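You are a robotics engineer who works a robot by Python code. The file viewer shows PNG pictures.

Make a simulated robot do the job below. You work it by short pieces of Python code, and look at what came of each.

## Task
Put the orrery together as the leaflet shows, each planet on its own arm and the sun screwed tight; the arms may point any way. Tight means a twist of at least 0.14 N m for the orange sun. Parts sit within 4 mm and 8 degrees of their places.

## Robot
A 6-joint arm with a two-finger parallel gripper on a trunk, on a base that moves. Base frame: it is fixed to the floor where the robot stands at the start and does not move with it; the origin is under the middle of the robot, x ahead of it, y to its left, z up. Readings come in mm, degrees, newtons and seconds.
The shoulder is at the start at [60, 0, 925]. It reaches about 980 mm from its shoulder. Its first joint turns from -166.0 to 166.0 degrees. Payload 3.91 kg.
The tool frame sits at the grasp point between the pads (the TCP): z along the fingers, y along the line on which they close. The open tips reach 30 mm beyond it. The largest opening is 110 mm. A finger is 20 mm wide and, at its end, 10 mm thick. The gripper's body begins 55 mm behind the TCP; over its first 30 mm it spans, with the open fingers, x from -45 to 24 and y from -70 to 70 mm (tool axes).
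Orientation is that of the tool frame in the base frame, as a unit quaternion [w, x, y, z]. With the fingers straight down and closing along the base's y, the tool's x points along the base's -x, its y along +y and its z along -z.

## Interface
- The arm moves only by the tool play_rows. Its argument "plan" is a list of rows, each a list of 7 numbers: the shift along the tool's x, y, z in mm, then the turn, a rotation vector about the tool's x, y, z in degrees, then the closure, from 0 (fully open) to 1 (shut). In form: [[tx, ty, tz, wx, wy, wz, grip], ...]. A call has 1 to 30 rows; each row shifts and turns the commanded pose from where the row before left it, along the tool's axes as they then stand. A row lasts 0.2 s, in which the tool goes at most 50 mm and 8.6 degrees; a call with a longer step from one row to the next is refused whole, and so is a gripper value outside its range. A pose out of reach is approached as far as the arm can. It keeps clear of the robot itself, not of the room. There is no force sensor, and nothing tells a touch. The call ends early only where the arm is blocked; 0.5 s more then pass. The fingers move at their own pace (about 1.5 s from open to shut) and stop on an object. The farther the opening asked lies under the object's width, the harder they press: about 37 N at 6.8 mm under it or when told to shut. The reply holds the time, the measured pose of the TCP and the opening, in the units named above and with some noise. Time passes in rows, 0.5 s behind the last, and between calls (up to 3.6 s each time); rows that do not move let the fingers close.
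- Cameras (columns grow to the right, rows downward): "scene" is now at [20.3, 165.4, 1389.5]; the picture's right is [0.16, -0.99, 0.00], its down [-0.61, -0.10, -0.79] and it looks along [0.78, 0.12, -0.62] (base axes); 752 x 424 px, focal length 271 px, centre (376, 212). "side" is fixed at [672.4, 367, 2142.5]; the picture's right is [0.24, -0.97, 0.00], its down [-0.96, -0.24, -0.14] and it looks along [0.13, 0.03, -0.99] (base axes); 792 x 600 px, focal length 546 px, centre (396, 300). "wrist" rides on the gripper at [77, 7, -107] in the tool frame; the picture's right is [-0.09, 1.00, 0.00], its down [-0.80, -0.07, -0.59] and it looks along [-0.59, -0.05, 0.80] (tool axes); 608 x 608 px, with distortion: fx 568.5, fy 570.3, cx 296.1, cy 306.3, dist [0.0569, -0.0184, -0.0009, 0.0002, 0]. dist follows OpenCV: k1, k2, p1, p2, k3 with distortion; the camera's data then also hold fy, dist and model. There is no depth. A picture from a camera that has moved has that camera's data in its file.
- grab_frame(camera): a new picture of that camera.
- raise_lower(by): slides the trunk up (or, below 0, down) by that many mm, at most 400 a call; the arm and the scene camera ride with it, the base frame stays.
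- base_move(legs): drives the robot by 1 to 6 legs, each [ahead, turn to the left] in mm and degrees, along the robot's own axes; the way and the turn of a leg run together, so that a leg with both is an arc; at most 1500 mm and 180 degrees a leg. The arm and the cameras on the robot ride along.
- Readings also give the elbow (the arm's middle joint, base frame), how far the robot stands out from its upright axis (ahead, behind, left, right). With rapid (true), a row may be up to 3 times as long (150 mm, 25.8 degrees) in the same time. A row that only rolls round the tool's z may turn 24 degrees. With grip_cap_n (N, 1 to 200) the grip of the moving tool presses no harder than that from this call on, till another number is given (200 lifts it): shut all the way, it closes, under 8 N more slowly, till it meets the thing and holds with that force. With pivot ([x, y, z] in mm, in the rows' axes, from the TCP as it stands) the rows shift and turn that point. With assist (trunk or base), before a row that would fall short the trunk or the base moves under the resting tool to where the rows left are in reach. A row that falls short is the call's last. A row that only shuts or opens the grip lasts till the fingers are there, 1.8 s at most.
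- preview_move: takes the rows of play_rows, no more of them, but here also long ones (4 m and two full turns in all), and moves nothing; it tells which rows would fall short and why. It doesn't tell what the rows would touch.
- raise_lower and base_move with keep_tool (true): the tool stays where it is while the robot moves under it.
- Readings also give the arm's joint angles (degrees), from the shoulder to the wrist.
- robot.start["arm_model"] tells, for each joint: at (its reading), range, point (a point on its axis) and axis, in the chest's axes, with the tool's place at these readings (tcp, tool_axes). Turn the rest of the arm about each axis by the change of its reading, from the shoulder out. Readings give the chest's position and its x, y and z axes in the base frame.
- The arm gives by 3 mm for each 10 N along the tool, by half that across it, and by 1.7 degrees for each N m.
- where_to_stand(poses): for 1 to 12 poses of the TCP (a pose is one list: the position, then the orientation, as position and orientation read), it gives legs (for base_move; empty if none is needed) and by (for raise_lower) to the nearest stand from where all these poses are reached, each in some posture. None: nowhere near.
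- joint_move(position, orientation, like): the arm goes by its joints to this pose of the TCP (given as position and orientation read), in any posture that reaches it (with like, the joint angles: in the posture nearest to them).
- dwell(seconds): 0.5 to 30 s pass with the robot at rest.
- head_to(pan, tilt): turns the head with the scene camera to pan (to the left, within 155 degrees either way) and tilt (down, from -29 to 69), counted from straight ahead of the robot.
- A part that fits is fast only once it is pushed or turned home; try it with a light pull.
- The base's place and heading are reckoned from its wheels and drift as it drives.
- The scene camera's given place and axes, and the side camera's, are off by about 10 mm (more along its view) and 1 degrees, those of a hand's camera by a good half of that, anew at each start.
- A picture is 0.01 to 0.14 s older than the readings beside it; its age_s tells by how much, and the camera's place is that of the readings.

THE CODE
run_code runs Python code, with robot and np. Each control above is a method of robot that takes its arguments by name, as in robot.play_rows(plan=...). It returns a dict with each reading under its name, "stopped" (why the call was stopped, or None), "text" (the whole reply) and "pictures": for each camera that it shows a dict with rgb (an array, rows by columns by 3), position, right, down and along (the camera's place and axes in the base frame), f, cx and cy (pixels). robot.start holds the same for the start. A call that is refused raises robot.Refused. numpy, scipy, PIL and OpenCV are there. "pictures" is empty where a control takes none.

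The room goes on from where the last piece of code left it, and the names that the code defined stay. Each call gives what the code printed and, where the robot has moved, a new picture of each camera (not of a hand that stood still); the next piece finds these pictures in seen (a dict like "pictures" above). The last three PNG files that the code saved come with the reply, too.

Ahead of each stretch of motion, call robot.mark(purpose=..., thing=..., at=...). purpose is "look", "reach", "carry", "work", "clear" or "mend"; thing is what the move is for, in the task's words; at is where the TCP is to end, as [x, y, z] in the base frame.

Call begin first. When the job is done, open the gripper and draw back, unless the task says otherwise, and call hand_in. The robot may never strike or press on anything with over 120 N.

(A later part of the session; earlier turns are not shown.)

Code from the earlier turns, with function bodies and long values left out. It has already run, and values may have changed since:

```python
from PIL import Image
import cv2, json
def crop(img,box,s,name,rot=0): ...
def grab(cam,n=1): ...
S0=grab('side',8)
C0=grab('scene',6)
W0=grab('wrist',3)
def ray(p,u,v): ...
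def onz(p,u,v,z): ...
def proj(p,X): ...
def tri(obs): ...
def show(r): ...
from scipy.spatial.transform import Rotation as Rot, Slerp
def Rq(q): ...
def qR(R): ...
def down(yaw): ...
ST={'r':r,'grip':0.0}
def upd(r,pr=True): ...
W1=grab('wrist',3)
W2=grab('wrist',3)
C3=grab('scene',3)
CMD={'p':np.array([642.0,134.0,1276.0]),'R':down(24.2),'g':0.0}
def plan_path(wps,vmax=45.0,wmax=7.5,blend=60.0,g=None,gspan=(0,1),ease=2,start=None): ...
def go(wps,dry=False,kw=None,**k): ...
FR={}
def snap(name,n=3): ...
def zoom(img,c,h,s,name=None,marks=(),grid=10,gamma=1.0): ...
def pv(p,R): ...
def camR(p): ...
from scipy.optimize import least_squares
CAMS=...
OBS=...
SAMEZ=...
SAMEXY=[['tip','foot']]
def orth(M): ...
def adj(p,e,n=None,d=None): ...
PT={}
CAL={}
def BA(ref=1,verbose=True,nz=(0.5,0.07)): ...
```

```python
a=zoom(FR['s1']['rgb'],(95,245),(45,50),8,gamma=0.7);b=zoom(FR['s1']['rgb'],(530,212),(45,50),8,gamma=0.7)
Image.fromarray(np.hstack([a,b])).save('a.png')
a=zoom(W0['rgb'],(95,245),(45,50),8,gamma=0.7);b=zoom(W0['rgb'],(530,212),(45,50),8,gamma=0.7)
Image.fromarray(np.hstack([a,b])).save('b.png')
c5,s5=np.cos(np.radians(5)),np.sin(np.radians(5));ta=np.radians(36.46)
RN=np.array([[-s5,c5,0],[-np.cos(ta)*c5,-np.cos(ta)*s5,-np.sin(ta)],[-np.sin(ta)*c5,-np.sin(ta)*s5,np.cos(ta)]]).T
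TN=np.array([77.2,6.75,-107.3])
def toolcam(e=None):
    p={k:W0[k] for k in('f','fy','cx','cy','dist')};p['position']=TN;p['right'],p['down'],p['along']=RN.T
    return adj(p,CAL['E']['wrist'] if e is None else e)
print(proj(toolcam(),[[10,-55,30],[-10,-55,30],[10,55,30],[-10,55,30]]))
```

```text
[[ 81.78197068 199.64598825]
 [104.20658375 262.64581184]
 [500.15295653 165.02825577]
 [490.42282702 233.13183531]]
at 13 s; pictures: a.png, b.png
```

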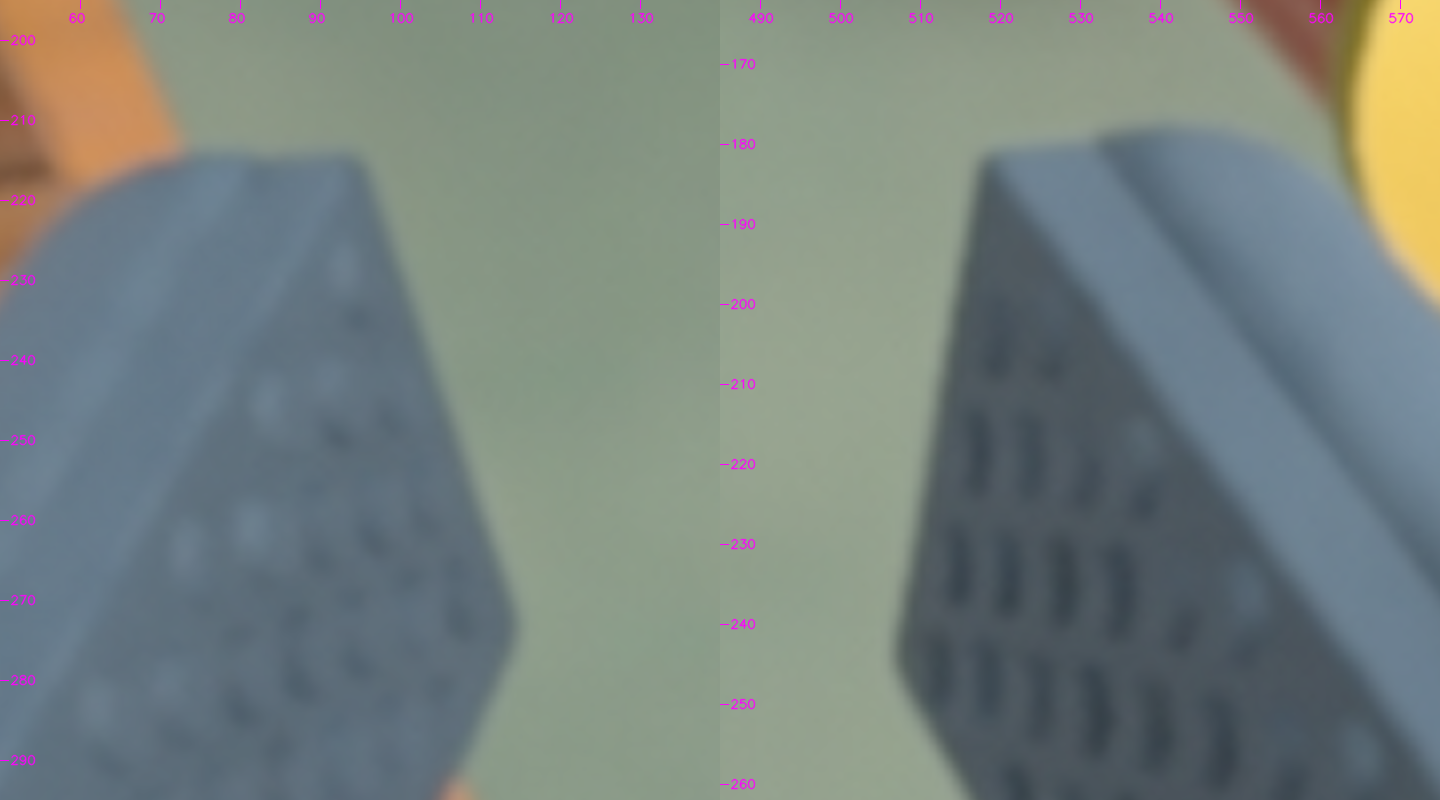

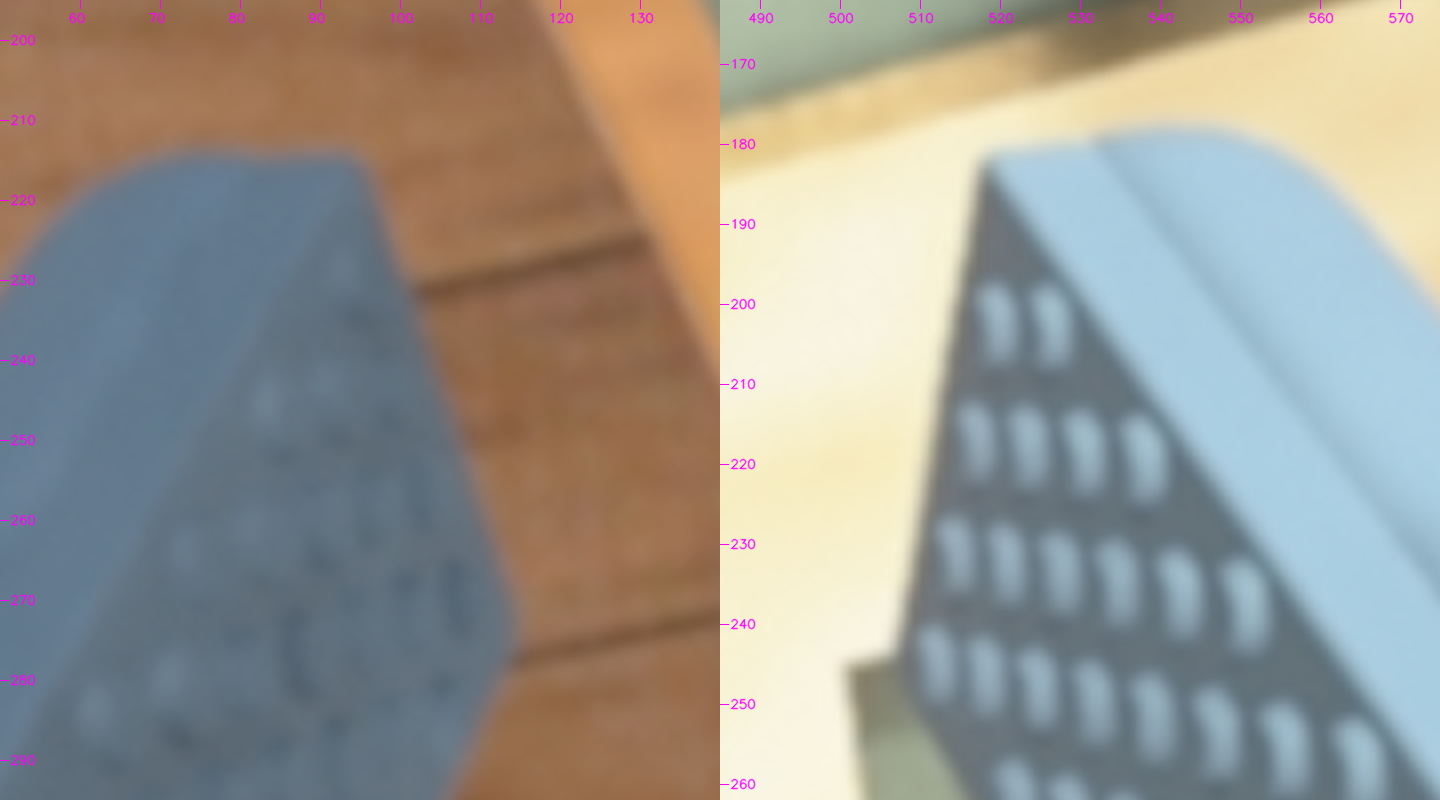

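```python
OBS['W0'].pop('p_nr')
FING=[(110.0,[(95.2,214.2),(115.2,273.5),(517.6,181.3),(506.5,244.5)])]
def fing_res(e,q):
    w,z,dy=q;res=[]
    for op,uv in FING:
        y=op/2+dy
        P=proj(toolcam(e),[[w,-y,z],[-w,-y,z],[w,y,z],[-w,y,z]])
        for a,b in zip(P,uv):
            if b is not None: res+=list((a-b)/0.5)
    return np.r_[res,(w-9.5)/1.0,(z-29.7)/0.6,dy/0.4]
def BA(ref=1,verbose=True,nz=(0.5,0.07)):
    names=sorted({k for o in OBS.values() for k in o if sum(k in oo for oo in OBS.values())>1 or (k in PT and any(k in g for g in SAMEZ+SAMEXY))})
    cn=list(OBS);stands=sorted({CAMS[c][2] for c in cn}-{ref})
    X0=np.array([PT[k] if k in PT else tri([(CAL['cams'].get(c) or adj(CAMS[c][0],CAL['E'][CAMS[c][1]]),*OBS[c][k]) for c in cn if k in OBS[c]])[0] for k in names])
    ix={k:i for i,k in enumerate(names)}
    def un(x):
        E=dict(wrist=x[:6],side=x[6:12],scene=x[12:18],fing=x[18:21]);i=21
        D={s:x[i+3*j:i+3*j+3] for j,s in enumerate(stands)};i+=3*len(stands)
        N={c:x[i+6*j:i+6*j+6] for j,c in enumerate(cn)};i+=6*len(cn)
        return E,D,N,x[i:].reshape(-1,3)
    def cams(x):
        E,D,N,X=un(x);return {c:adj(CAMS[c][0],E[CAMS[c][1]],N[c],D.get(CAMS[c][2])) for c in cn}
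    def f(x,det=False):
        E,D,N,X=un(x);cs=cams(x);res=[];dd={}
        for c in cn:
            ks=[k for k in OBS[c] if k in ix]
            if not ks: continue
            e=proj(cs[c],X[[ix[k] for k in ks]])-np.array([OBS[c][k] for k in ks]);res.append(e.ravel()/(0.5 if CAMS[c][1]=='wrist' else 0.4));dd[c]=dict(zip(ks,e))
        if det: return dd
        res+= [E['wrist']/[4,4,6,.6,.6,.6],E['side']/[8,8,20,.8,.8,.8],E['scene']/[8,8,20,.8,.8,.8],fing_res(E['wrist'],E['fing'])]
        res+=[d/([6,6,.5] if abs(s_-ref)<=1 and ref==1 else [60,60,4]) for s_,d in D.items()]+[n/([nz[0]]*3+[nz[1]]*3) for n in N.values()]
        for g in SAMEZ:
            z=np.array([X[ix[k],2] for k in g if k in ix])
            if len(z)>1: res.append((z-z.mean())/0.3)
        for g in SAMEXY:
            z=np.array([X[ix[k],:2] for k in g if k in ix])
            if len(z)>1: res.append((z-z.mean(0)).ravel()/0.2)
        return np.concatenate(res)
    x0=np.r_[CAL['E']['wrist'],CAL['E']['side'],CAL['E']['scene'],CAL['E'].get('fing',[9.5,29.7,0]),np.concatenate([CAL['D'].get(s_,np.zeros(3)) for s_ in stands]) if stands else [],np.concatenate([CAL['N'].get(c,np.zeros(6)) for c in cn]),X0.ravel()]
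    s=least_squares(f,x0,loss='soft_l1',f_scale=2.0,x_scale='jac',max_nfev=25)
    E,D,N,X=un(s.x);sd=np.sqrt(np.abs(np.diag(np.linalg.pinv(s.jac.T@s.jac))));sE,sD,sN,sX=un(sd)
    CAL.update(E=E,D=D,N=N,cams=cams(s.x));PT.update(zip(names,X));CAL['sX']=dict(zip(names,sX))
    if verbose:
        for k in E: print(k,E[k].round(2),'+-',sE[k].round(2))
        print('drift',{k:v.round(2) for k,v in D.items()},'fing res',(fing_res(E['wrist'],E['fing'])*.5).round(1))
        for c,d in f(s.x,True).items(): print(c,'rms',np.sqrt(np.mean(np.square(list(d.values())))).round(2),N[c].round(2),{k:v.round(1).tolist() for k,v in d.items() if np.abs(v).max()>1.3})
    return s
s=BA()
def pp(*ks):
    for k in ks: print(k,PT[k].round(1),CAL['sX'].get(k,np.zeros(3)).round(1))
pp('tip','foot','dial','a1hub','a2hub','fNR','tball','l_tr','bluecol')
```

```text
wrist [-2.54 -1.17  0.93 -1.    0.09 -0.05] +- [0.45 0.52 1.2  0.13 0.15 0.07]
side [ 7.68  8.32  1.91 -0.23  0.26 -0.19] +- [3.71 4.79 3.62 0.19 0.18 0.15]
scene [-2.88  9.52  7.52 -0.6   0.74 -0.15] +- [2.51 2.39 2.07 0.17 0.19 0.14]
fing [ 9.41 29.63  0.04] +- [0.1  0.6  0.39]
drift {0: array([ 0.48, -4.76, -0.53])} fing res [-0.1  0.3  0.1 -0.2 -0.2 -0.3  0.2  0.2 -0.  -0.1  0. ]
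W1 rms 0.21 [ 0.42 -0.09  0.1  -0.   -0.08  0.02] {}
w2 rms 0.15 [-0.25 -0.05 -0.24 -0.03  0.08 -0.01] {}
S0 rms 0.19 [-0.02 -0.03 -0.01 -0.    0.    0.  ] {}
s1 rms 0.12 [ 0.25  0.08  0.17  0.01 -0.04 -0.  ] {}
W0 rms 0.2 [-0.37  0.08  0.   -0.    0.02 -0.03] {}
C0 rms 0.28 [-0.02  0.01 -0.03 -0.    0.   -0.  ] {}
tip [954.4  -8.6 912. ] [1.4 0.8 2.3]
foot [954.4  -8.6 828.8] [1.5 0.8 2.9]
dial [419.5 394.1 811.7] [1.8 1.8 2.9]
a1hub [ 766.8 -158.6  809.9] [1.4 1.2 2.2]
a2hub [ 553.8 -164.5  809.9] [1.3 1.2 2.2]
fNR [ 435.5 -256.3  796.1] [1.6 1.6 2.5]
tball [ 724.9   74.3 1015.4] [1.1 0.7 2.2]
l_tr [ 614.5  152.7 1063.4] [0.8 0.7 2.1]
bluecol [517.3 644.8 895.3] [1.9 2.6 3. ]
at 13 s; pictures: none, as the robot has not moved
```

```python
robot.mark(purpose='look',thing='shaft of the orrery base',at=[954,-9,965])
r=go([([954.4,-8.6,965],down(5))],vmax=35); f=snap('s2',4)
def toolpose(p):
    R=orth(camR(p))@RN.T; return np.array(p['position'])-R@TN, Rot.from_matrix(R)
def rep(f):
    p,R=toolpose(f); print('cam-tool - cmd',(p-f['cp']).round(2),np.degrees((R*f['cR'].inv()).as_rotvec()).round(2))
for k in FR: rep(FR[k])
c=adj(f,CAL['E']['wrist']); m=proj(c,[PT['tip'],PT['foot']]);print(m)
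zoom(f['rgb'],m.mean(0),(60,90),6,'a.png',marks=[m]);
```

```text
t 14.2 pos [953.2, -7.3, 964.4] rpy [-0.11  0.12  5.16] open 110.0 J [34.2, 59.9, 0.0, 63.3, -0.1, 56.8, -15.1] stop None trunk [-599.0, 11.0] base [213.3, 87.5, 24.1]
  rows 6 cmd [954.4  -8.6 965. ] err [-1.2  1.3 -0.6] [-0.12  0.11  0.16]
cam-tool - cmd [-0.93 -1.31  0.94] [ 0.04 -0.02  0.1 ]
cam-tool - cmd [-0.94 -0.84  0.08] [-0.08  0.02  0.15]
cam-tool - cmd [-2.01  0.63 -0.05] [-0.07  0.11  0.12]
[[301.75074612 197.96461595]
 [300.35402303 106.89595038]]
at 14 s; pictures: scene, wrist, side, a.png
```

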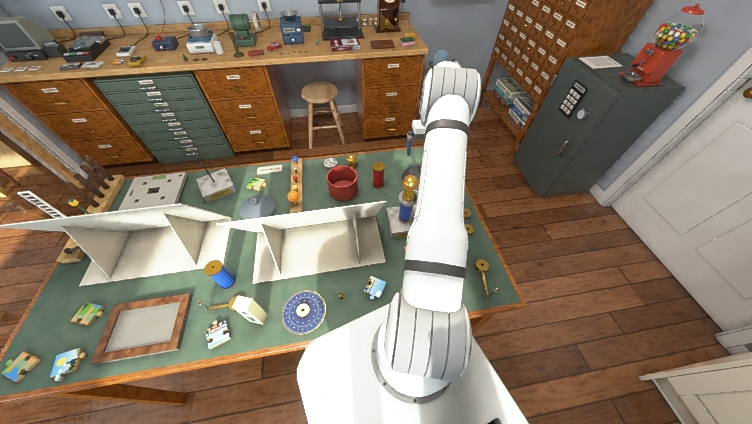

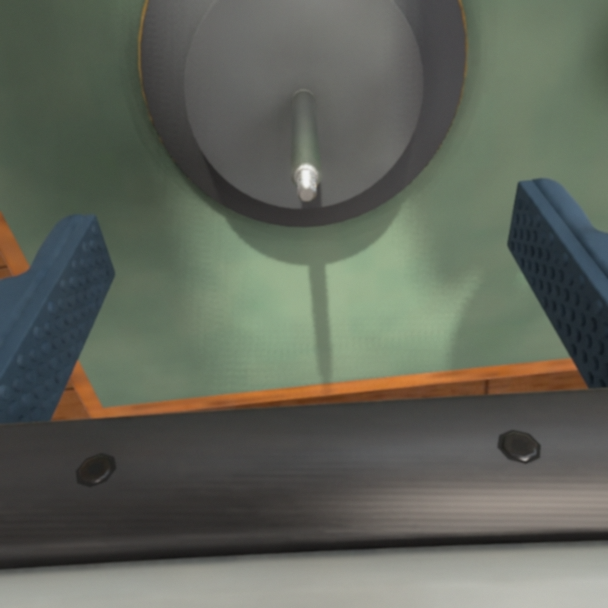

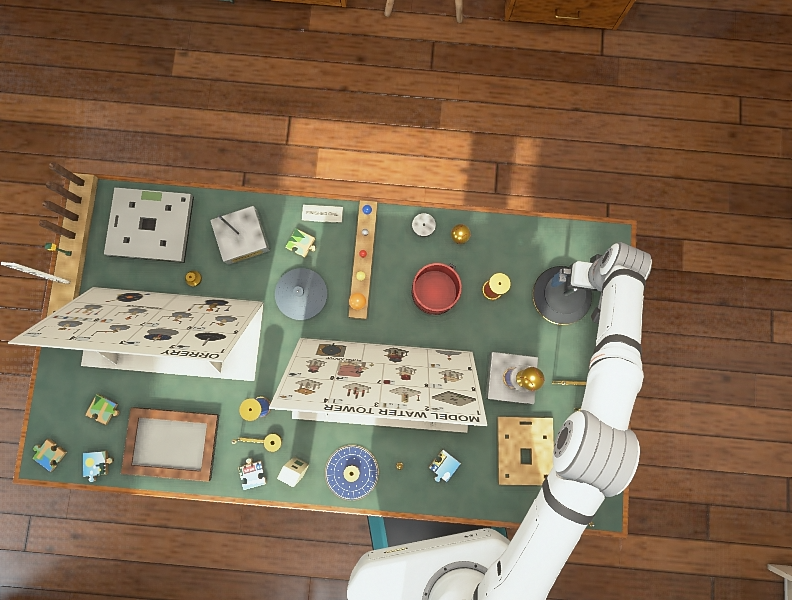

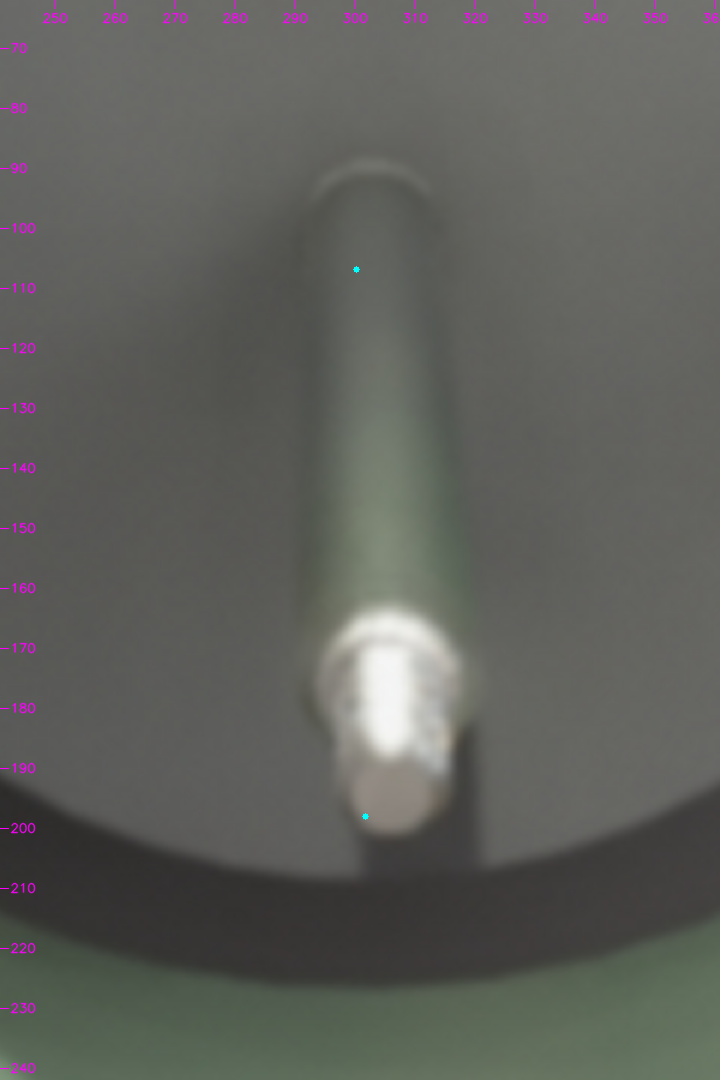

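```python
from scipy.ndimage import map_coordinates, gaussian_filter1d
def cmdcam(f,p=None,R=None):
    p=f['cp'] if p is None else p;R=f['cR'] if R is None else R
    q=dict(f);q['position']=p+R.apply(TN);q['right'],q['down'],q['along']=(R.as_matrix()@RN).T;return q
def wcam(f): return adj(cmdcam(f),CAL['E']['wrist'])
def tcam(f):
    q=toolcam();q['rgb']=f['rgb'];q['f32']=f['f32'];return q
def circ(c,r,a=None,n=90):
    a=np.linspace(0,2*np.pi,n,endpoint=False) if a is None else a
    return np.array(c)+r*np.stack([np.cos(a),np.sin(a),0*a],1)
def edges(cam,c,r,k=5,n=90,thr=2.0,keep=None,sign=0,ch=None):
    a=np.linspace(0,2*np.pi,n,endpoint=False);U=proj(cam,circ(c,r,a));T=proj(cam,circ(c,r,a+1e-3))-U
    N=np.stack([T[:,1],-T[:,0]],1);N/=np.linalg.norm(N,axis=1)[:,None]
    cc=proj(cam,c)[0];N*=np.sign(((U-cc)*N).sum(1))[:,None]
    img=cam['f32'];t=np.arange(-k-1,k+1.01,0.25);out=[]
    for u,nn in zip(U,N):
        if not(4<u[0]<img.shape[1]-5 and 4<u[1]<img.shape[0]-5): continue
        if keep is not None and not keep(u): continue
        tt=np.array([-nn[1],nn[0]])
        pr=np.mean([[map_coordinates(img[...,j],(u+t[:,None]*nn+o*tt).T[::-1],order=1,mode='nearest') for j in range(3)] for o in(-1,0,1)],0)
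        g=gaussian_filter1d(pr,3,axis=1,order=1)*4
        if ch is not None: gm=np.array(ch)@g*sign
        elif sign: gm=g.mean(0)*sign
        else: gm=np.sqrt((g**2).mean(0))
        i=4+np.argmax(gm[4:-4])
        if gm[i]<thr or i in(4,len(t)-5): continue
        d=0.5*(gm[i-1]-gm[i+1])/(gm[i-1]-2*gm[i]+gm[i+1]-1e-9)
        out.append(u+(t[i]+0.25*d)*nn)
    return np.array(out)
def backz(cam,U,z):
    K=np.array([[cam['f'],0,cam['cx']],[0,cam.get('fy',cam['f']),cam['cy']],[0,0,1]])
    xy=cv2.undistortPoints(np.array(U,float).reshape(-1,1,2),K,np.array(cam.get('dist',np.zeros(5))))[:,0]
    d=xy[:,:1]*cam['right']+xy[:,1:]*cam['down']+cam['along'];o=cam['position']
    s=(z-o[2])/d[:,2];return o+d*s[:,None],s/cam['f']
def cres(cam,U,c,r):
    X,sc=backz(cam,U,c[2]);return (np.linalg.norm(X[:,:2]-np.array(c)[:2],axis=1)-r)/sc
def fitc(cam,c,r,ks=(8,4,2.5),free='xyr',**kw):
    c=np.array(c,float)
    for k in ks:
        U=edges(cam,c,r,k=k,**kw)
        def un(x): return (np.array([x[0],x[1],c[2]]),x[2]) if free=='xyr' else ((np.array(x),r) if free=='xyz' else (np.array([x[0],x[1],c[2]]),r))
        x0={'xyr':[c[0],c[1],r],'xyz':c,'xy':c[:2]}[free]
        s=least_squares(lambda x:cres(cam,U,*un(x)),x0,loss='cauchy',f_scale=0.6)
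        c,r=un(s.x)
    e=cres(cam,U,c,r);ok=np.abs(e)<0.9
    return c,r,U[ok],(int(ok.sum()),len(U),round(float(e[ok].std()),2))
ims=[]
EO={}
for k in('s1','s2'):
    c=wcam(FR[k])
    a=fitc(c,PT['foot']+[0,0,0],50);b=fitc(c,[954,-8,803],71,keep=(lambda u:u[1]>(150 if k=='s1' else 110)))
    print(k,a[0].round(2),round(a[1],2),a[3],b[0].round(2),round(b[1],2),b[3])
    EO[k]={'foot':a[2],'rim':b[2]}
    ims.append(zoom(c['rgb'],(295,130),(180,130),2,marks=[a[2],b[2]],grid=20))
Image.fromarray(np.hstack(ims)).save('a.png')
```

```text
s1 [953.33  -8.01 828.8 ] 49.57 (74, 89, 0.2) [954.41  -8.18 803.  ] 73.0 (45, 45, 0.21)
s2 [954.26  -8.01 828.8 ] 49.5 (65, 66, 0.2) [954.9   -8.33 803.  ] 73.29 (35, 41, 0.26)
at 14 s; pictures: a.png
```

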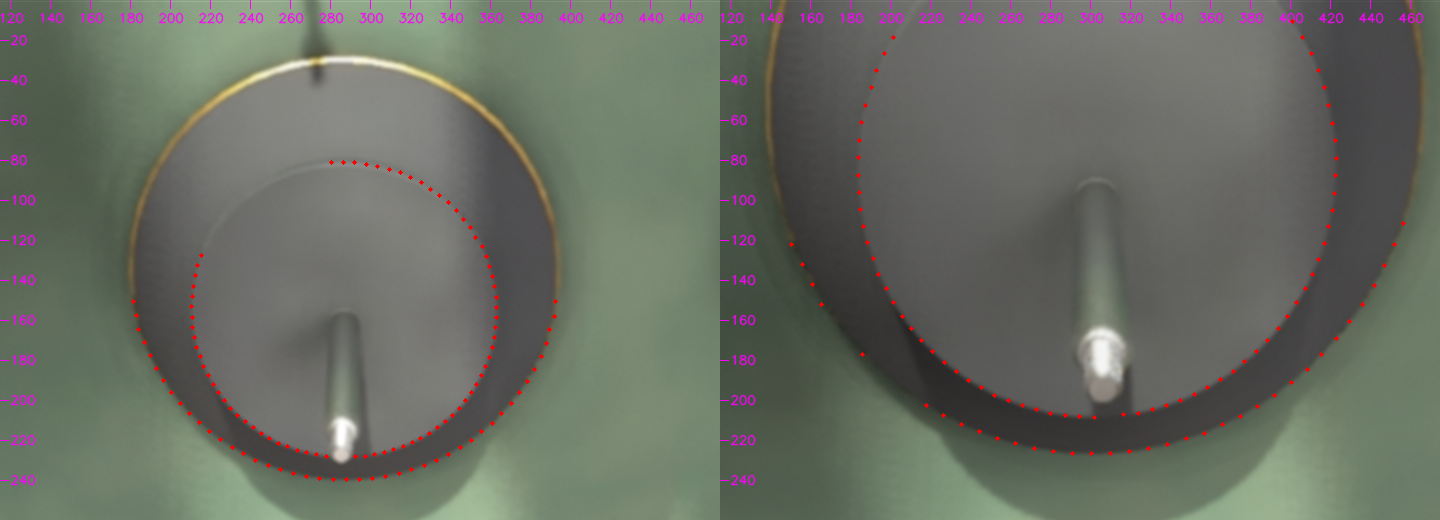

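```python
RAD={'foot':49.5,'rim':73.1};PT['rim']=np.array([954.6,-8.2,803.]);SAMEXY[:]=[['tip','foot','rim']]
NZ={}
def addf(k,stand=1):
    CAMS[k]=(cmdcam(FR[k]),'wrist',stand);NZ[k]=(0.3,0.04);OBS.setdefault(k,{});CAL['N'].pop(k,None)
for k in('w2','s1','s2'): addf(k)
OBS['s2']={'tip':(306.2,194.6)};OBS['s1'].pop('foot')
def BA(ref=1,verbose=True,use=None,fixE=None):
    cn=[c for c in OBS if (use is None or c in use)]
    cnt={}
    for c in cn:
        for k in OBS[c]: cnt[k]=cnt.get(k,0)+1
        for k in EO.get(c,{}): cnt[k]=cnt.get(k,0)+1
    names=sorted(k for k in cnt if cnt[k]>1 or (k in PT and any(k in g for g in SAMEZ+SAMEXY)))
    rn=sorted({k for c in cn for k in EO.get(c,{}) if k in names})
    stands=sorted({CAMS[c][2] for c in cn}-{ref})
    X0=np.array([PT[k] if k in PT else tri([(CAL['cams'].get(c) or adj(CAMS[c][0],CAL['E'][CAMS[c][1]]),*OBS[c][k]) for c in cn if k in OBS[c]])[0] for k in names])
    ix={k:i for i,k in enumerate(names)}
    def un(x):
        E=dict(wrist=x[:6],side=x[6:12],scene=x[12:18],fing=x[18:21]);i=21
        D={s:x[i+3*j:i+3*j+3] for j,s in enumerate(stands)};i+=3*len(stands)
        N={c:x[i+6*j:i+6*j+6] for j,c in enumerate(cn)};i+=6*len(cn)
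        RR=dict(zip(rn,x[i:i+len(rn)]));i+=len(rn)
        return E,D,N,x[i:].reshape(-1,3),RR
    cache={}
    def cam1(c,E,D,N):
        e,d=E[CAMS[c][1]],D.get(CAMS[c][2]);key=(e.tobytes(),N[c].tobytes(),None if d is None else d.tobytes())
        if cache.get(c,(None,))[0]!=key: cache[c]=(key,adj(CAMS[c][0],e,N[c],d))
        return cache[c][1]
    def f(x,det=False):
        E,D,N,X,RR=un(x);res=[];dd={}
        for c in cn:
            cs=cam1(c,E,D,N);ks=[k for k in OBS[c] if k in ix];dd[c]={}
            if ks:
                e=proj(cs,X[[ix[k] for k in ks]])-np.array([OBS[c][k] for k in ks]);res.append(e.ravel()/(0.5 if CAMS[c][1]=='wrist' else 0.4));dd[c]=dict(zip(ks,e))
            for k,U in EO.get(c,{}).items():
                if k in ix:
                    e=cres(cs,U,X[ix[k]],RR[k]);res.append(e/(0.3*np.sqrt(max(1,len(U)/10))));dd[c]['o'+k]=np.array([e.mean(),e.std()])
        if det: return dd
        if fixE is not None: res.append((E['wrist']-fixE)/[.2,.2,.3,.03,.03,.03])
        res+= [E['wrist']/[4,4,6,.6,.6,.6],E['side']/[8,8,20,.8,.8,.8],E['scene']/[8,8,20,.8,.8,.8],fing_res(E['wrist'],E['fing'])]
        res+=[d/([6,6,.5] if abs(s_-ref)<=1 and ref==1 else [60,60,4]) for s_,d in D.items()]
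        for c,n in N.items(): a,b=NZ.get(c,(0.9,0.09));res.append(n/[a,a,a,b,b,b])
        for g in SAMEZ:
            z=np.array([X[ix[k],2] for k in g if k in ix])
            if len(z)>1: res.append((z-z.mean())/0.3)
        for g in SAMEXY:
            z=np.array([X[ix[k],:2] for k in g if k in ix])
            if len(z)>1: res.append((z-z.mean(0)).ravel()/0.1)
        return np.concatenate(res)
    x0=np.r_[CAL['E']['wrist'],CAL['E']['side'],CAL['E']['scene'],CAL['E']['fing'],np.concatenate([CAL['D'].get(s_,np.zeros(3)) for s_ in stands]) if stands else [],np.concatenate([CAL['N'].get(c,np.zeros(6)) for c in cn]),[RAD[k] for k in rn],X0.ravel()]
    s=least_squares(f,x0,loss='soft_l1',f_scale=2.0,x_scale='jac',max_nfev=12,ftol=1e-5)
    E,D,N,X,RR=un(s.x);sd=np.sqrt(np.abs(np.diag(np.linalg.pinv(s.jac.T@s.jac))));sE,sD,sN,sX,sR=un(sd)
    CAL['E']=E;CAL['D'].update(D);CAL['N'].update(N);CAL['cams'].update({c:cam1(c,E,D,N) for c in cn});PT.update(zip(names,X));CAL['sX'].update(zip(names,sX));RAD.update(RR)
    if verbose:
        for k in ('wrist','fing'): print(k,E[k].round(2),'+-',sE[k].round(2))
        print('drift',{k:v.round(2) for k,v in D.items()},'fing res',(fing_res(E['wrist'],E['fing'])*.5).round(1))
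        for c,d in f(s.x,True).items():
            if d: print(c,'rms',np.sqrt(np.mean(np.square(list(d.values())))).round(2),N[c].round(2),{k:v.round(1).tolist() for k,v in d.items() if np.abs(v).max()>1.0})
        print({k:round(v,2) for k,v in RR.items()})
    return s
import time;t0=time.time();s=BA();print(time.time()-t0)
pp('tip','foot','rim','dial','a1hub','a2hub','fNR','tball','l_tr','l_tl','bluecol','a3pin')
cS=CAL['cams']['S0'];cC=CAL['cams']['C0']
print('house',tri([(cC,243.3,242),(cS,296,471)]),tri([(cC,233.7,251),(cS,277.5,478)]),tri([(cC,248,258),(cS,292.5,486.5)]))
zoom(S0['rgb'],(300,450),(90,70),8,'a.png');zoom(C3['rgb'],(270,295),(90,60),8,'b.png');
```

```text
wrist [-2.84 -1.15  0.85 -1.    0.18 -0.03] +- [0.24 0.45 1.2  0.09 0.08 0.06]
fing [ 9.42 29.63  0.06] +- [0.1  0.6  0.39]
drift {0: array([ 1.57, -3.49, -0.64])} fing res [-0.   0.3  0.  -0.1 -0.2 -0.3  0.2  0.1 -0.  -0.1  0.1]
W1 rms 0.21 [ 0.69 -0.3   0.21 -0.   -0.05  0.02] {}
w2 rms 0.14 [-0.07 -0.05 -0.04 -0.01  0.02 -0.01] {}
S0 rms 0.21 [-0.06 -0.11 -0.02 -0.    0.    0.  ] {}
s1 rms 0.12 [ 0.21 -0.02  0.15 -0.   -0.03  0.  ] {}
W0 rms 0.2 [-0.51  0.32  0.05 -0.01 -0.   -0.04] {}
C0 rms 0.3 [-0.06  0.03 -0.09 -0.01  0.01 -0.01] {'foot': [-0.5, 1.0]}
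s2 rms 0.14 [-0.14  0.08 -0.13  0.02  0.01  0.  ] {}
{'foot': np.float64(49.9), 'rim': np.float64(73.01)}
1.8730738162994385
tip [954.6  -7.7 913. ] [0.8 0.3 1.5]
foot [954.6  -7.7 826.8] [0.8 0.3 1.7]
rim [954.6  -7.8 803.4] [0.8 0.3 1.9]
dial [420.8 396.2 812.2] [1.5 1.6 2.8]
a1hub [ 767.1 -157.   810. ] [1.2 1.  2. ]
a2hub [ 554.1 -162.6  810. ] [1.1 1.  2. ]
fNR [ 435.7 -254.2  796.1] [1.4 1.4 2.3]
tball [ 725.8   75.8 1015.5] [1.  0.5 2. ]
l_tr [ 615.7  154.1 1063.7] [0.7 0.5 2. ]
l_tl [ 548.3  570.7 1063.8] [1.4 2.  2.1]
bluecol [519.2 646.7 896. ] [1.6 2.3 3. ]
a3pin [435.3 674.2 857.9] [1.7 2.5 3.1]
house (array([416.08715147, 515.82653485, 936.23217367]), [9.4, 9.4]) (array([395.47504769, 543.9487394 , 922.21093969]), [0.7, 0.7]) (array([385.11502784, 507.61611039, 916.01818883]), [2.0, 2.0])
at 14 s; pictures: a.png, b.png
```

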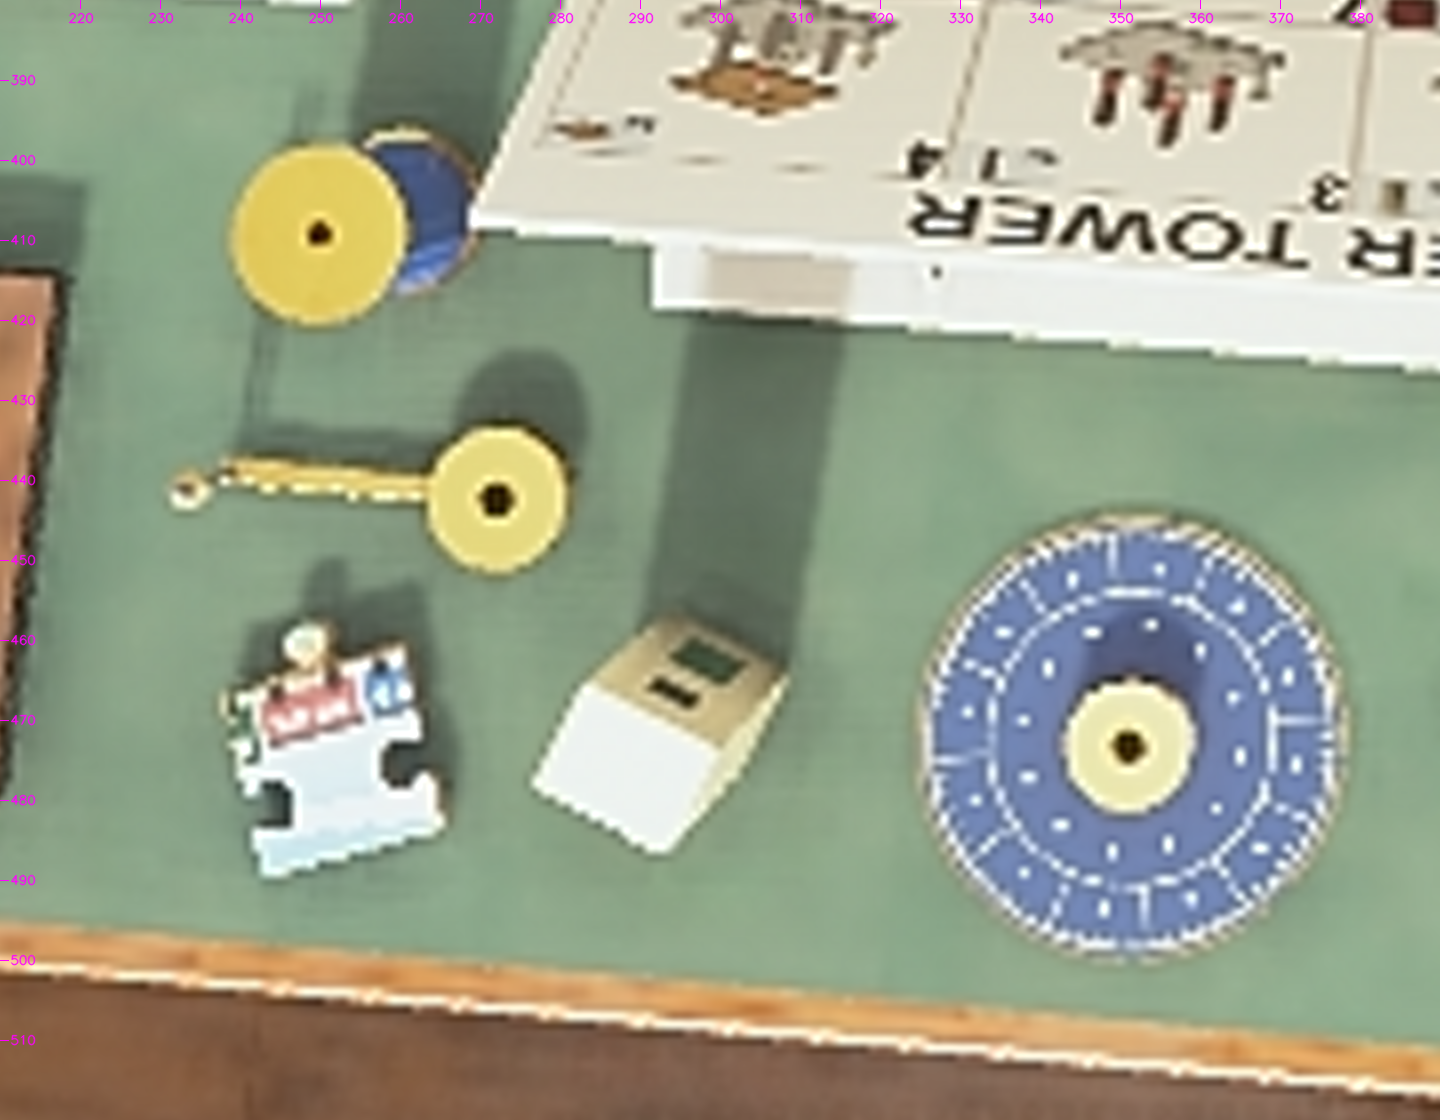

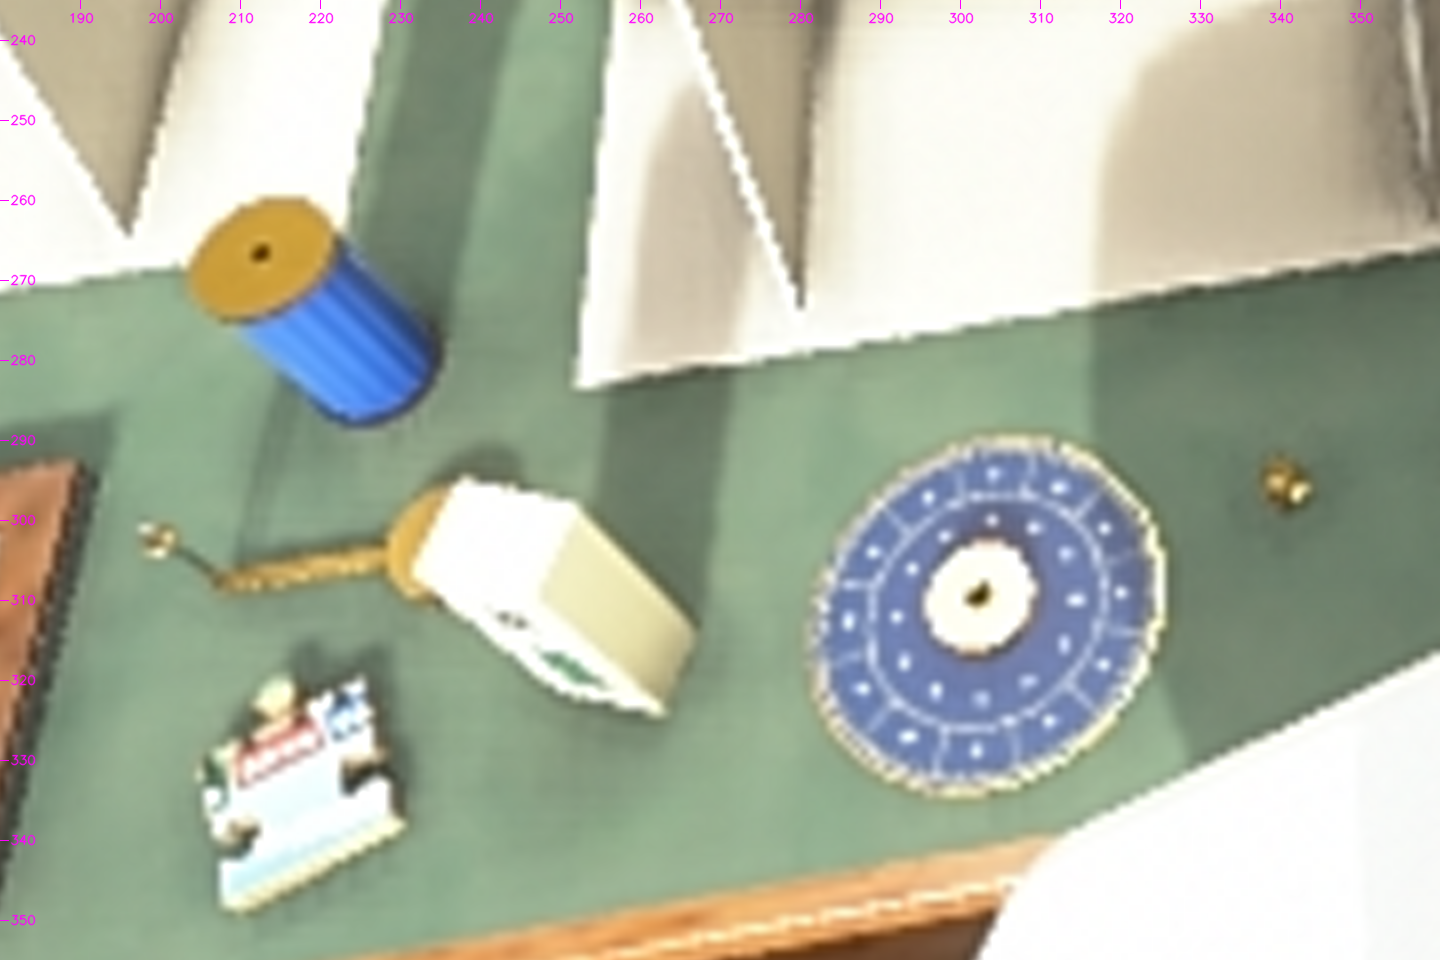

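```python
def G(op): return float(1-op/110)
wp=[([890,35,1140],down(12)),([421,396,1140],down(90)),([421,390,940],down(95))]
rows,poses=go(wp,dry=True,blend=[90,80])
print(np.array([p for p,R in poses]).round(0).tolist())
robot.mark(purpose='reach',thing='blue dial',at=[421,396,833])
r=go(wp,blend=[90,80],g=G(64),gspan=(0.3,1)); f=snap('d1',4);rep(f)
```

```text
24 rows; every row is in reach
[[950.0, -5.0, 978.0], [940.0, 1.0, 1005.0], [925.0, 11.0, 1045.0], [909.0, 23.0, 1084.0], [885.0, 40.0, 1115.0], [857.0, 60.0, 1133.0], [829.0, 82.0, 1140.0], [795.0, 108.0, 1140.0], [760.0, 135.0, 1140.0], [725.0, 162.0, 1140.0], [691.0, 188.0, 1140.0], [656.0, 215.0, 1140.0], [622.0, 242.0, 1140.0], [587.0, 268.0, 1140.0], [552.0, 295.0, 1140.0], [518.0, 321.0, 1140.0], [483.0, 348.0, 1140.0], [455.0, 370.0, 1134.0], [432.0, 387.0, 1112.0], [421.0, 394.0, 1071.0], [421.0, 393.0, 1027.0], [421.0, 391.0, 984.0], [421.0, 390.0, 955.0], [421.0, 390.0, 940.0]]
t 19.4 pos [420.0, 390.3, 942.4] rpy [2.500e-01 7.000e-02 9.511e+01] open 64.1 J [-37.1, 28.4, 0.0, 143.2, 0.8, 8.5, -34.4] stop None trunk [-599.0, 11.0] base [213.3, 87.4, 24.1]
  rows 24 cmd [421. 390. 940.] err [-1.   0.3  2.4] [-0.09  0.24  0.11]
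cam-tool - cmd [-3.33 -2.17  2.96] [-0.03  0.26  0.1 ]
at 19 s; pictures: scene, wrist, side
```

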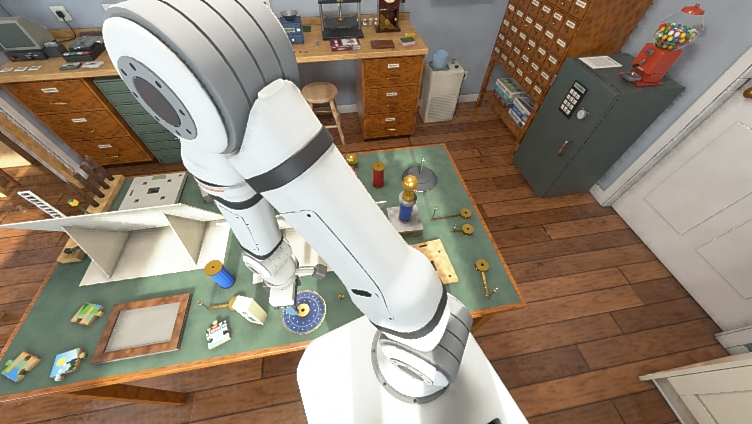

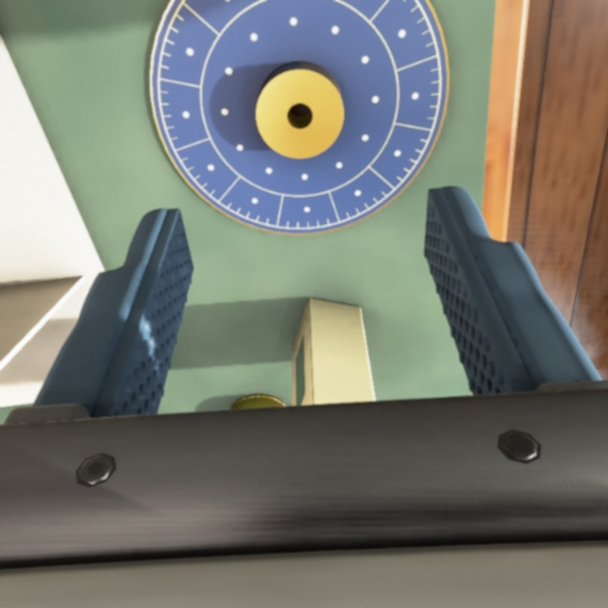

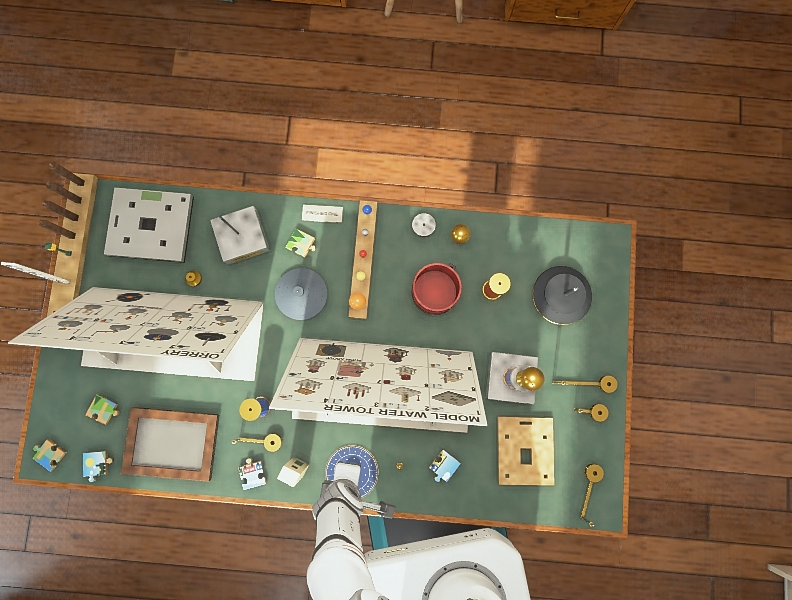

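```python
f=FR['d1'];c=wcam(f)
c0=onz(c,300,115,814);print(c0)
a=fitc(c,c0,19.5,ch=[1,0.6,-1],sign=-1);print('hub',a[0].round(2),a[1],a[3])
h=fitc(c,c0,5.3,ks=(4,3),sign=1);print('hole',h[0].round(2),h[1],h[3])
# white dots on the disc
def blob(img,uv,h=5,dark=False,ch=None):
    u,v=uv
    for it in range(3):
        u0,v0=int(round(u)),int(round(v));w=img[v0-h:v0+h+1,u0-h:u0+h+1]
        w=w.mean(2) if ch is None else w@np.array(ch,float)
        if dark: w=-w
        b=np.median(np.r_[w[0],w[-1],w[:,0],w[:,-1]]);w=np.clip(w-b-0.3*(w.max()-b),0,None)
        yy,xx=np.mgrid[-h:h+1,-h:h+1];u=u0+(w*xx).sum()/w.sum();v=v0+(w*yy).sum()/w.sum()
    return (float(u),float(v))
inner=[(293,21),(335,30),(365,60),(375,99),(365,138),(339,165),(305,176),(269,170),(240,147),(225,112),(229,71),(254,37)]
inner=[blob(f['f32'],u,7) for u in inner]
for z in (798,800,802):
    X,_=backz(c,inner,z);print(z,X.mean(0).round(2),np.linalg.norm(X-X.mean(0),axis=1).round(2))
zoom(f['rgb'],(300,115),(70,70),6,'a.png',marks=[a[2],h[2]])
a_=zoom(f['rgb'],(175,240),(45,50),8,gamma=0.6);b_=zoom(f['rgb'],(440,218),(45,50),8,gamma=0.6)
Image.fromarray(np.hstack([a_,b_])).save('b.png')
w,z,dy=CAL['E']['fing'];y=32+dy;print(proj(toolcam(),[[w,-y,z],[-w,-y,z],[w,y,z],[-w,y,z]]))
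```

```text
[421.55421578 392.09354616 814.        ]
hub [421.82 392.37 814.  ] 18.004530192527962 (90, 90, 0.12)
hole [421.76 392.42 814.  ] 4.986247336002505 (90, 90, 0.07)
798 [421.83 393.56 798.  ] [32.48 32.55 32.49 32.49 32.5  32.45 32.52 32.57 32.62 32.5  32.6  32.46]
800 [421.85 392.9  800.  ] [32.22 32.28 32.23 32.23 32.24 32.19 32.26 32.3  32.36 32.24 32.34 32.2 ]
802 [421.86 392.25 802.  ] [31.96 32.02 31.97 31.97 31.97 31.93 32.   32.04 32.09 31.97 32.07 31.94]
[[181.14436973 208.21009661]
 [195.05113596 267.75533511]
 [425.8103292  188.81997055]
 [421.97566527 251.06736016]]
at 19 s; pictures: a.png, b.png
```

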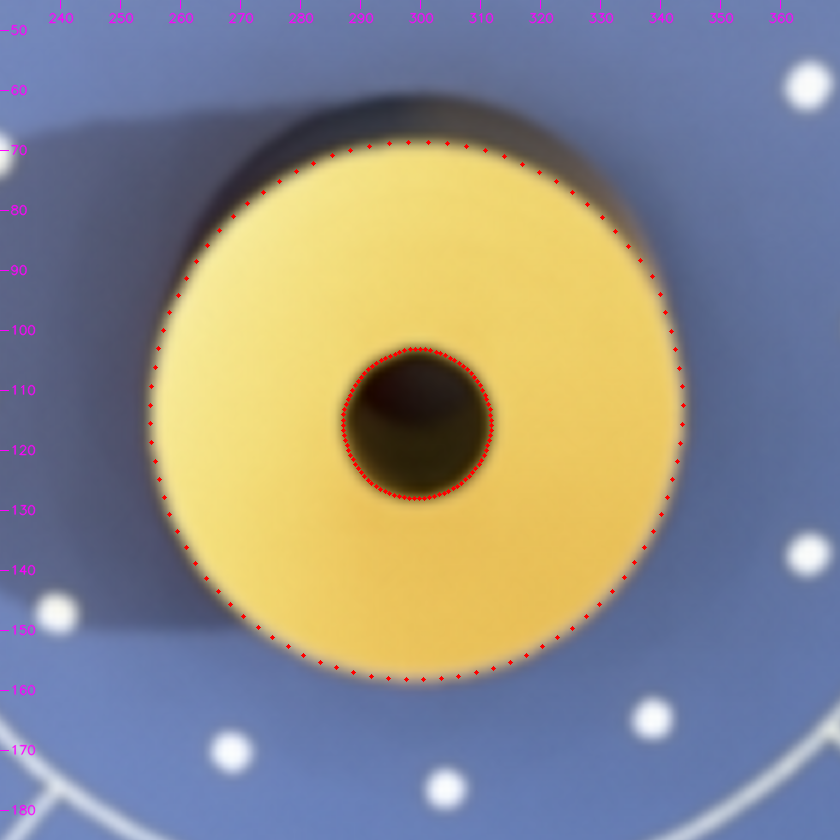

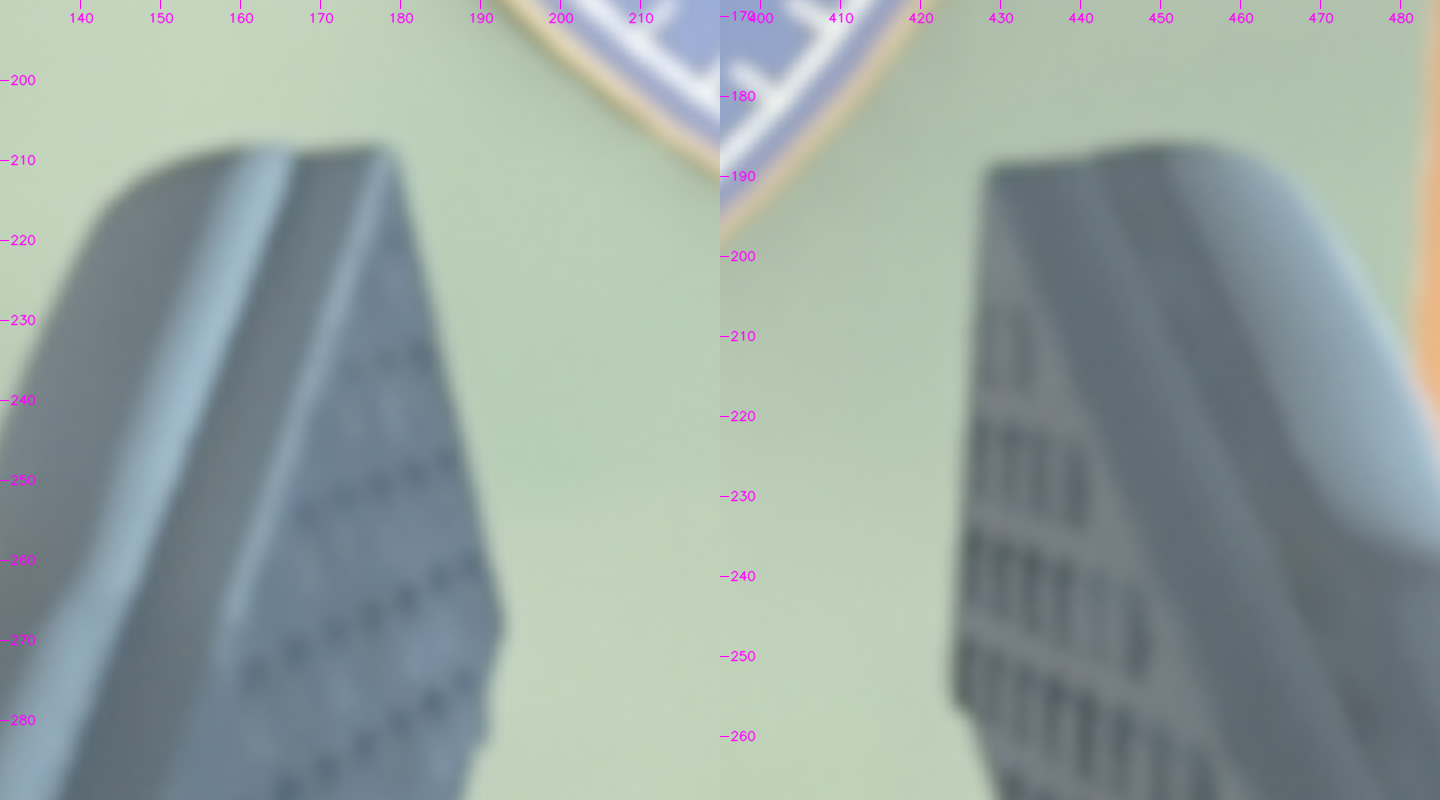

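```python
FING.append((64.05,[(179.3,208.3),(193,268),(428,188.5),None]))
def fing_res(e,q):
    w,z,dy=q;res=[]
    for op,uv in FING:
        y=op/2+dy
        P=proj(toolcam(e),[[w,-y,z],[-w,-y,z],[w,y,z],[-w,y,z]])
        for a,b in zip(P,uv):
            if b is not None: res+=list((a-b)/0.5)
    return np.r_[res,(w-9.5)/1.0,(z-29.7)/0.6,dy/1.5]
addf('d1');NZ['d1']=(0.8,0.08);EO['d1']={'dial':a[2]};RAD['dial']=18.0
s=BA();pp('dial','tip','foot','fNR')
T=PT['dial']
wp=[([T[0],T[1],900],down(95)),([T[0],T[1],837],down(95))]
go(wp,dry=True,vmax=30)
r=go(wp,vmax=30,g=G(52)); f=snap('d2',4);rep(f)
```

```text
wrist [-2.85 -0.85 -2.22 -1.01  0.17 -0.05] +- [0.22 0.43 0.85 0.09 0.07 0.05]
fing [ 9.62 29.66  1.19] +- [0.07 0.6  0.22]
drift {0: array([ 3.39, -3.69, -0.55])} fing res [-0.2  0.2 -0.  -0.1 -0.  -0.3  0.3  0.2 -0.1 -0.   0.3 -0.1 -0.2  0.1
  0.1 -0.   0.4]
W1 rms 0.21 [ 0.8  -0.25 -0.37 -0.01 -0.03  0.02] {}
w2 rms 0.16 [ 0.01 -0.11 -0.05 -0.02  0.01 -0.  ] {}
S0 rms 0.21 [-0.09 -0.11 -0.02 -0.01  0.    0.  ] {}
s1 rms 0.12 [ 0.23 -0.03  0.11 -0.   -0.02  0.  ] {}
W0 rms 0.2 [-0.53  0.26  0.07 -0.01 -0.   -0.05] {}
C0 rms 0.32 [-0.05  0.02 -0.09 -0.01  0.01 -0.01] {'foot': [-0.6, 1.1]}
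s2 rms 0.15 [-0.17  0.04 -0.05  0.02  0.01  0.  ] {}
d1 rms 0.08 [-0.52  0.84  0.27  0.04  0.02  0.01] {}
{'dial': np.float64(18.23), 'foot': np.float64(49.81), 'rim': np.float64(72.87)}
dial [421.3 392.8 814.2] [0.8 1.2 2.7]
tip [952.9  -7.8 916. ] [0.7 0.3 1.3]
foot [952.9  -7.8 830. ] [0.7 0.3 1.5]
fNR [ 436.3 -254.3  800. ] [1.2 1.3 2.1]
6 rows; every row is in reach
t 21.0 pos [420.0, 392.7, 837.0] rpy [ 1.600e-01 -1.000e-02  9.511e+01] open 52.2 J [-37.2, 47.7, 0.0, 138.6, -1.0, -6.3, -32.6] stop None trunk [-599.0, 11.0] base [213.3, 87.5, 24.1]
  rows 6 cmd [421.3 392.8 837. ] err [-1.3 -0.1  0. ] [-0.01  0.16  0.11]
cam-tool - cmd [-2.   -1.54  1.97] [0.05 0.2  0.13]
at 21 s; pictures: scene, wrist, side
```

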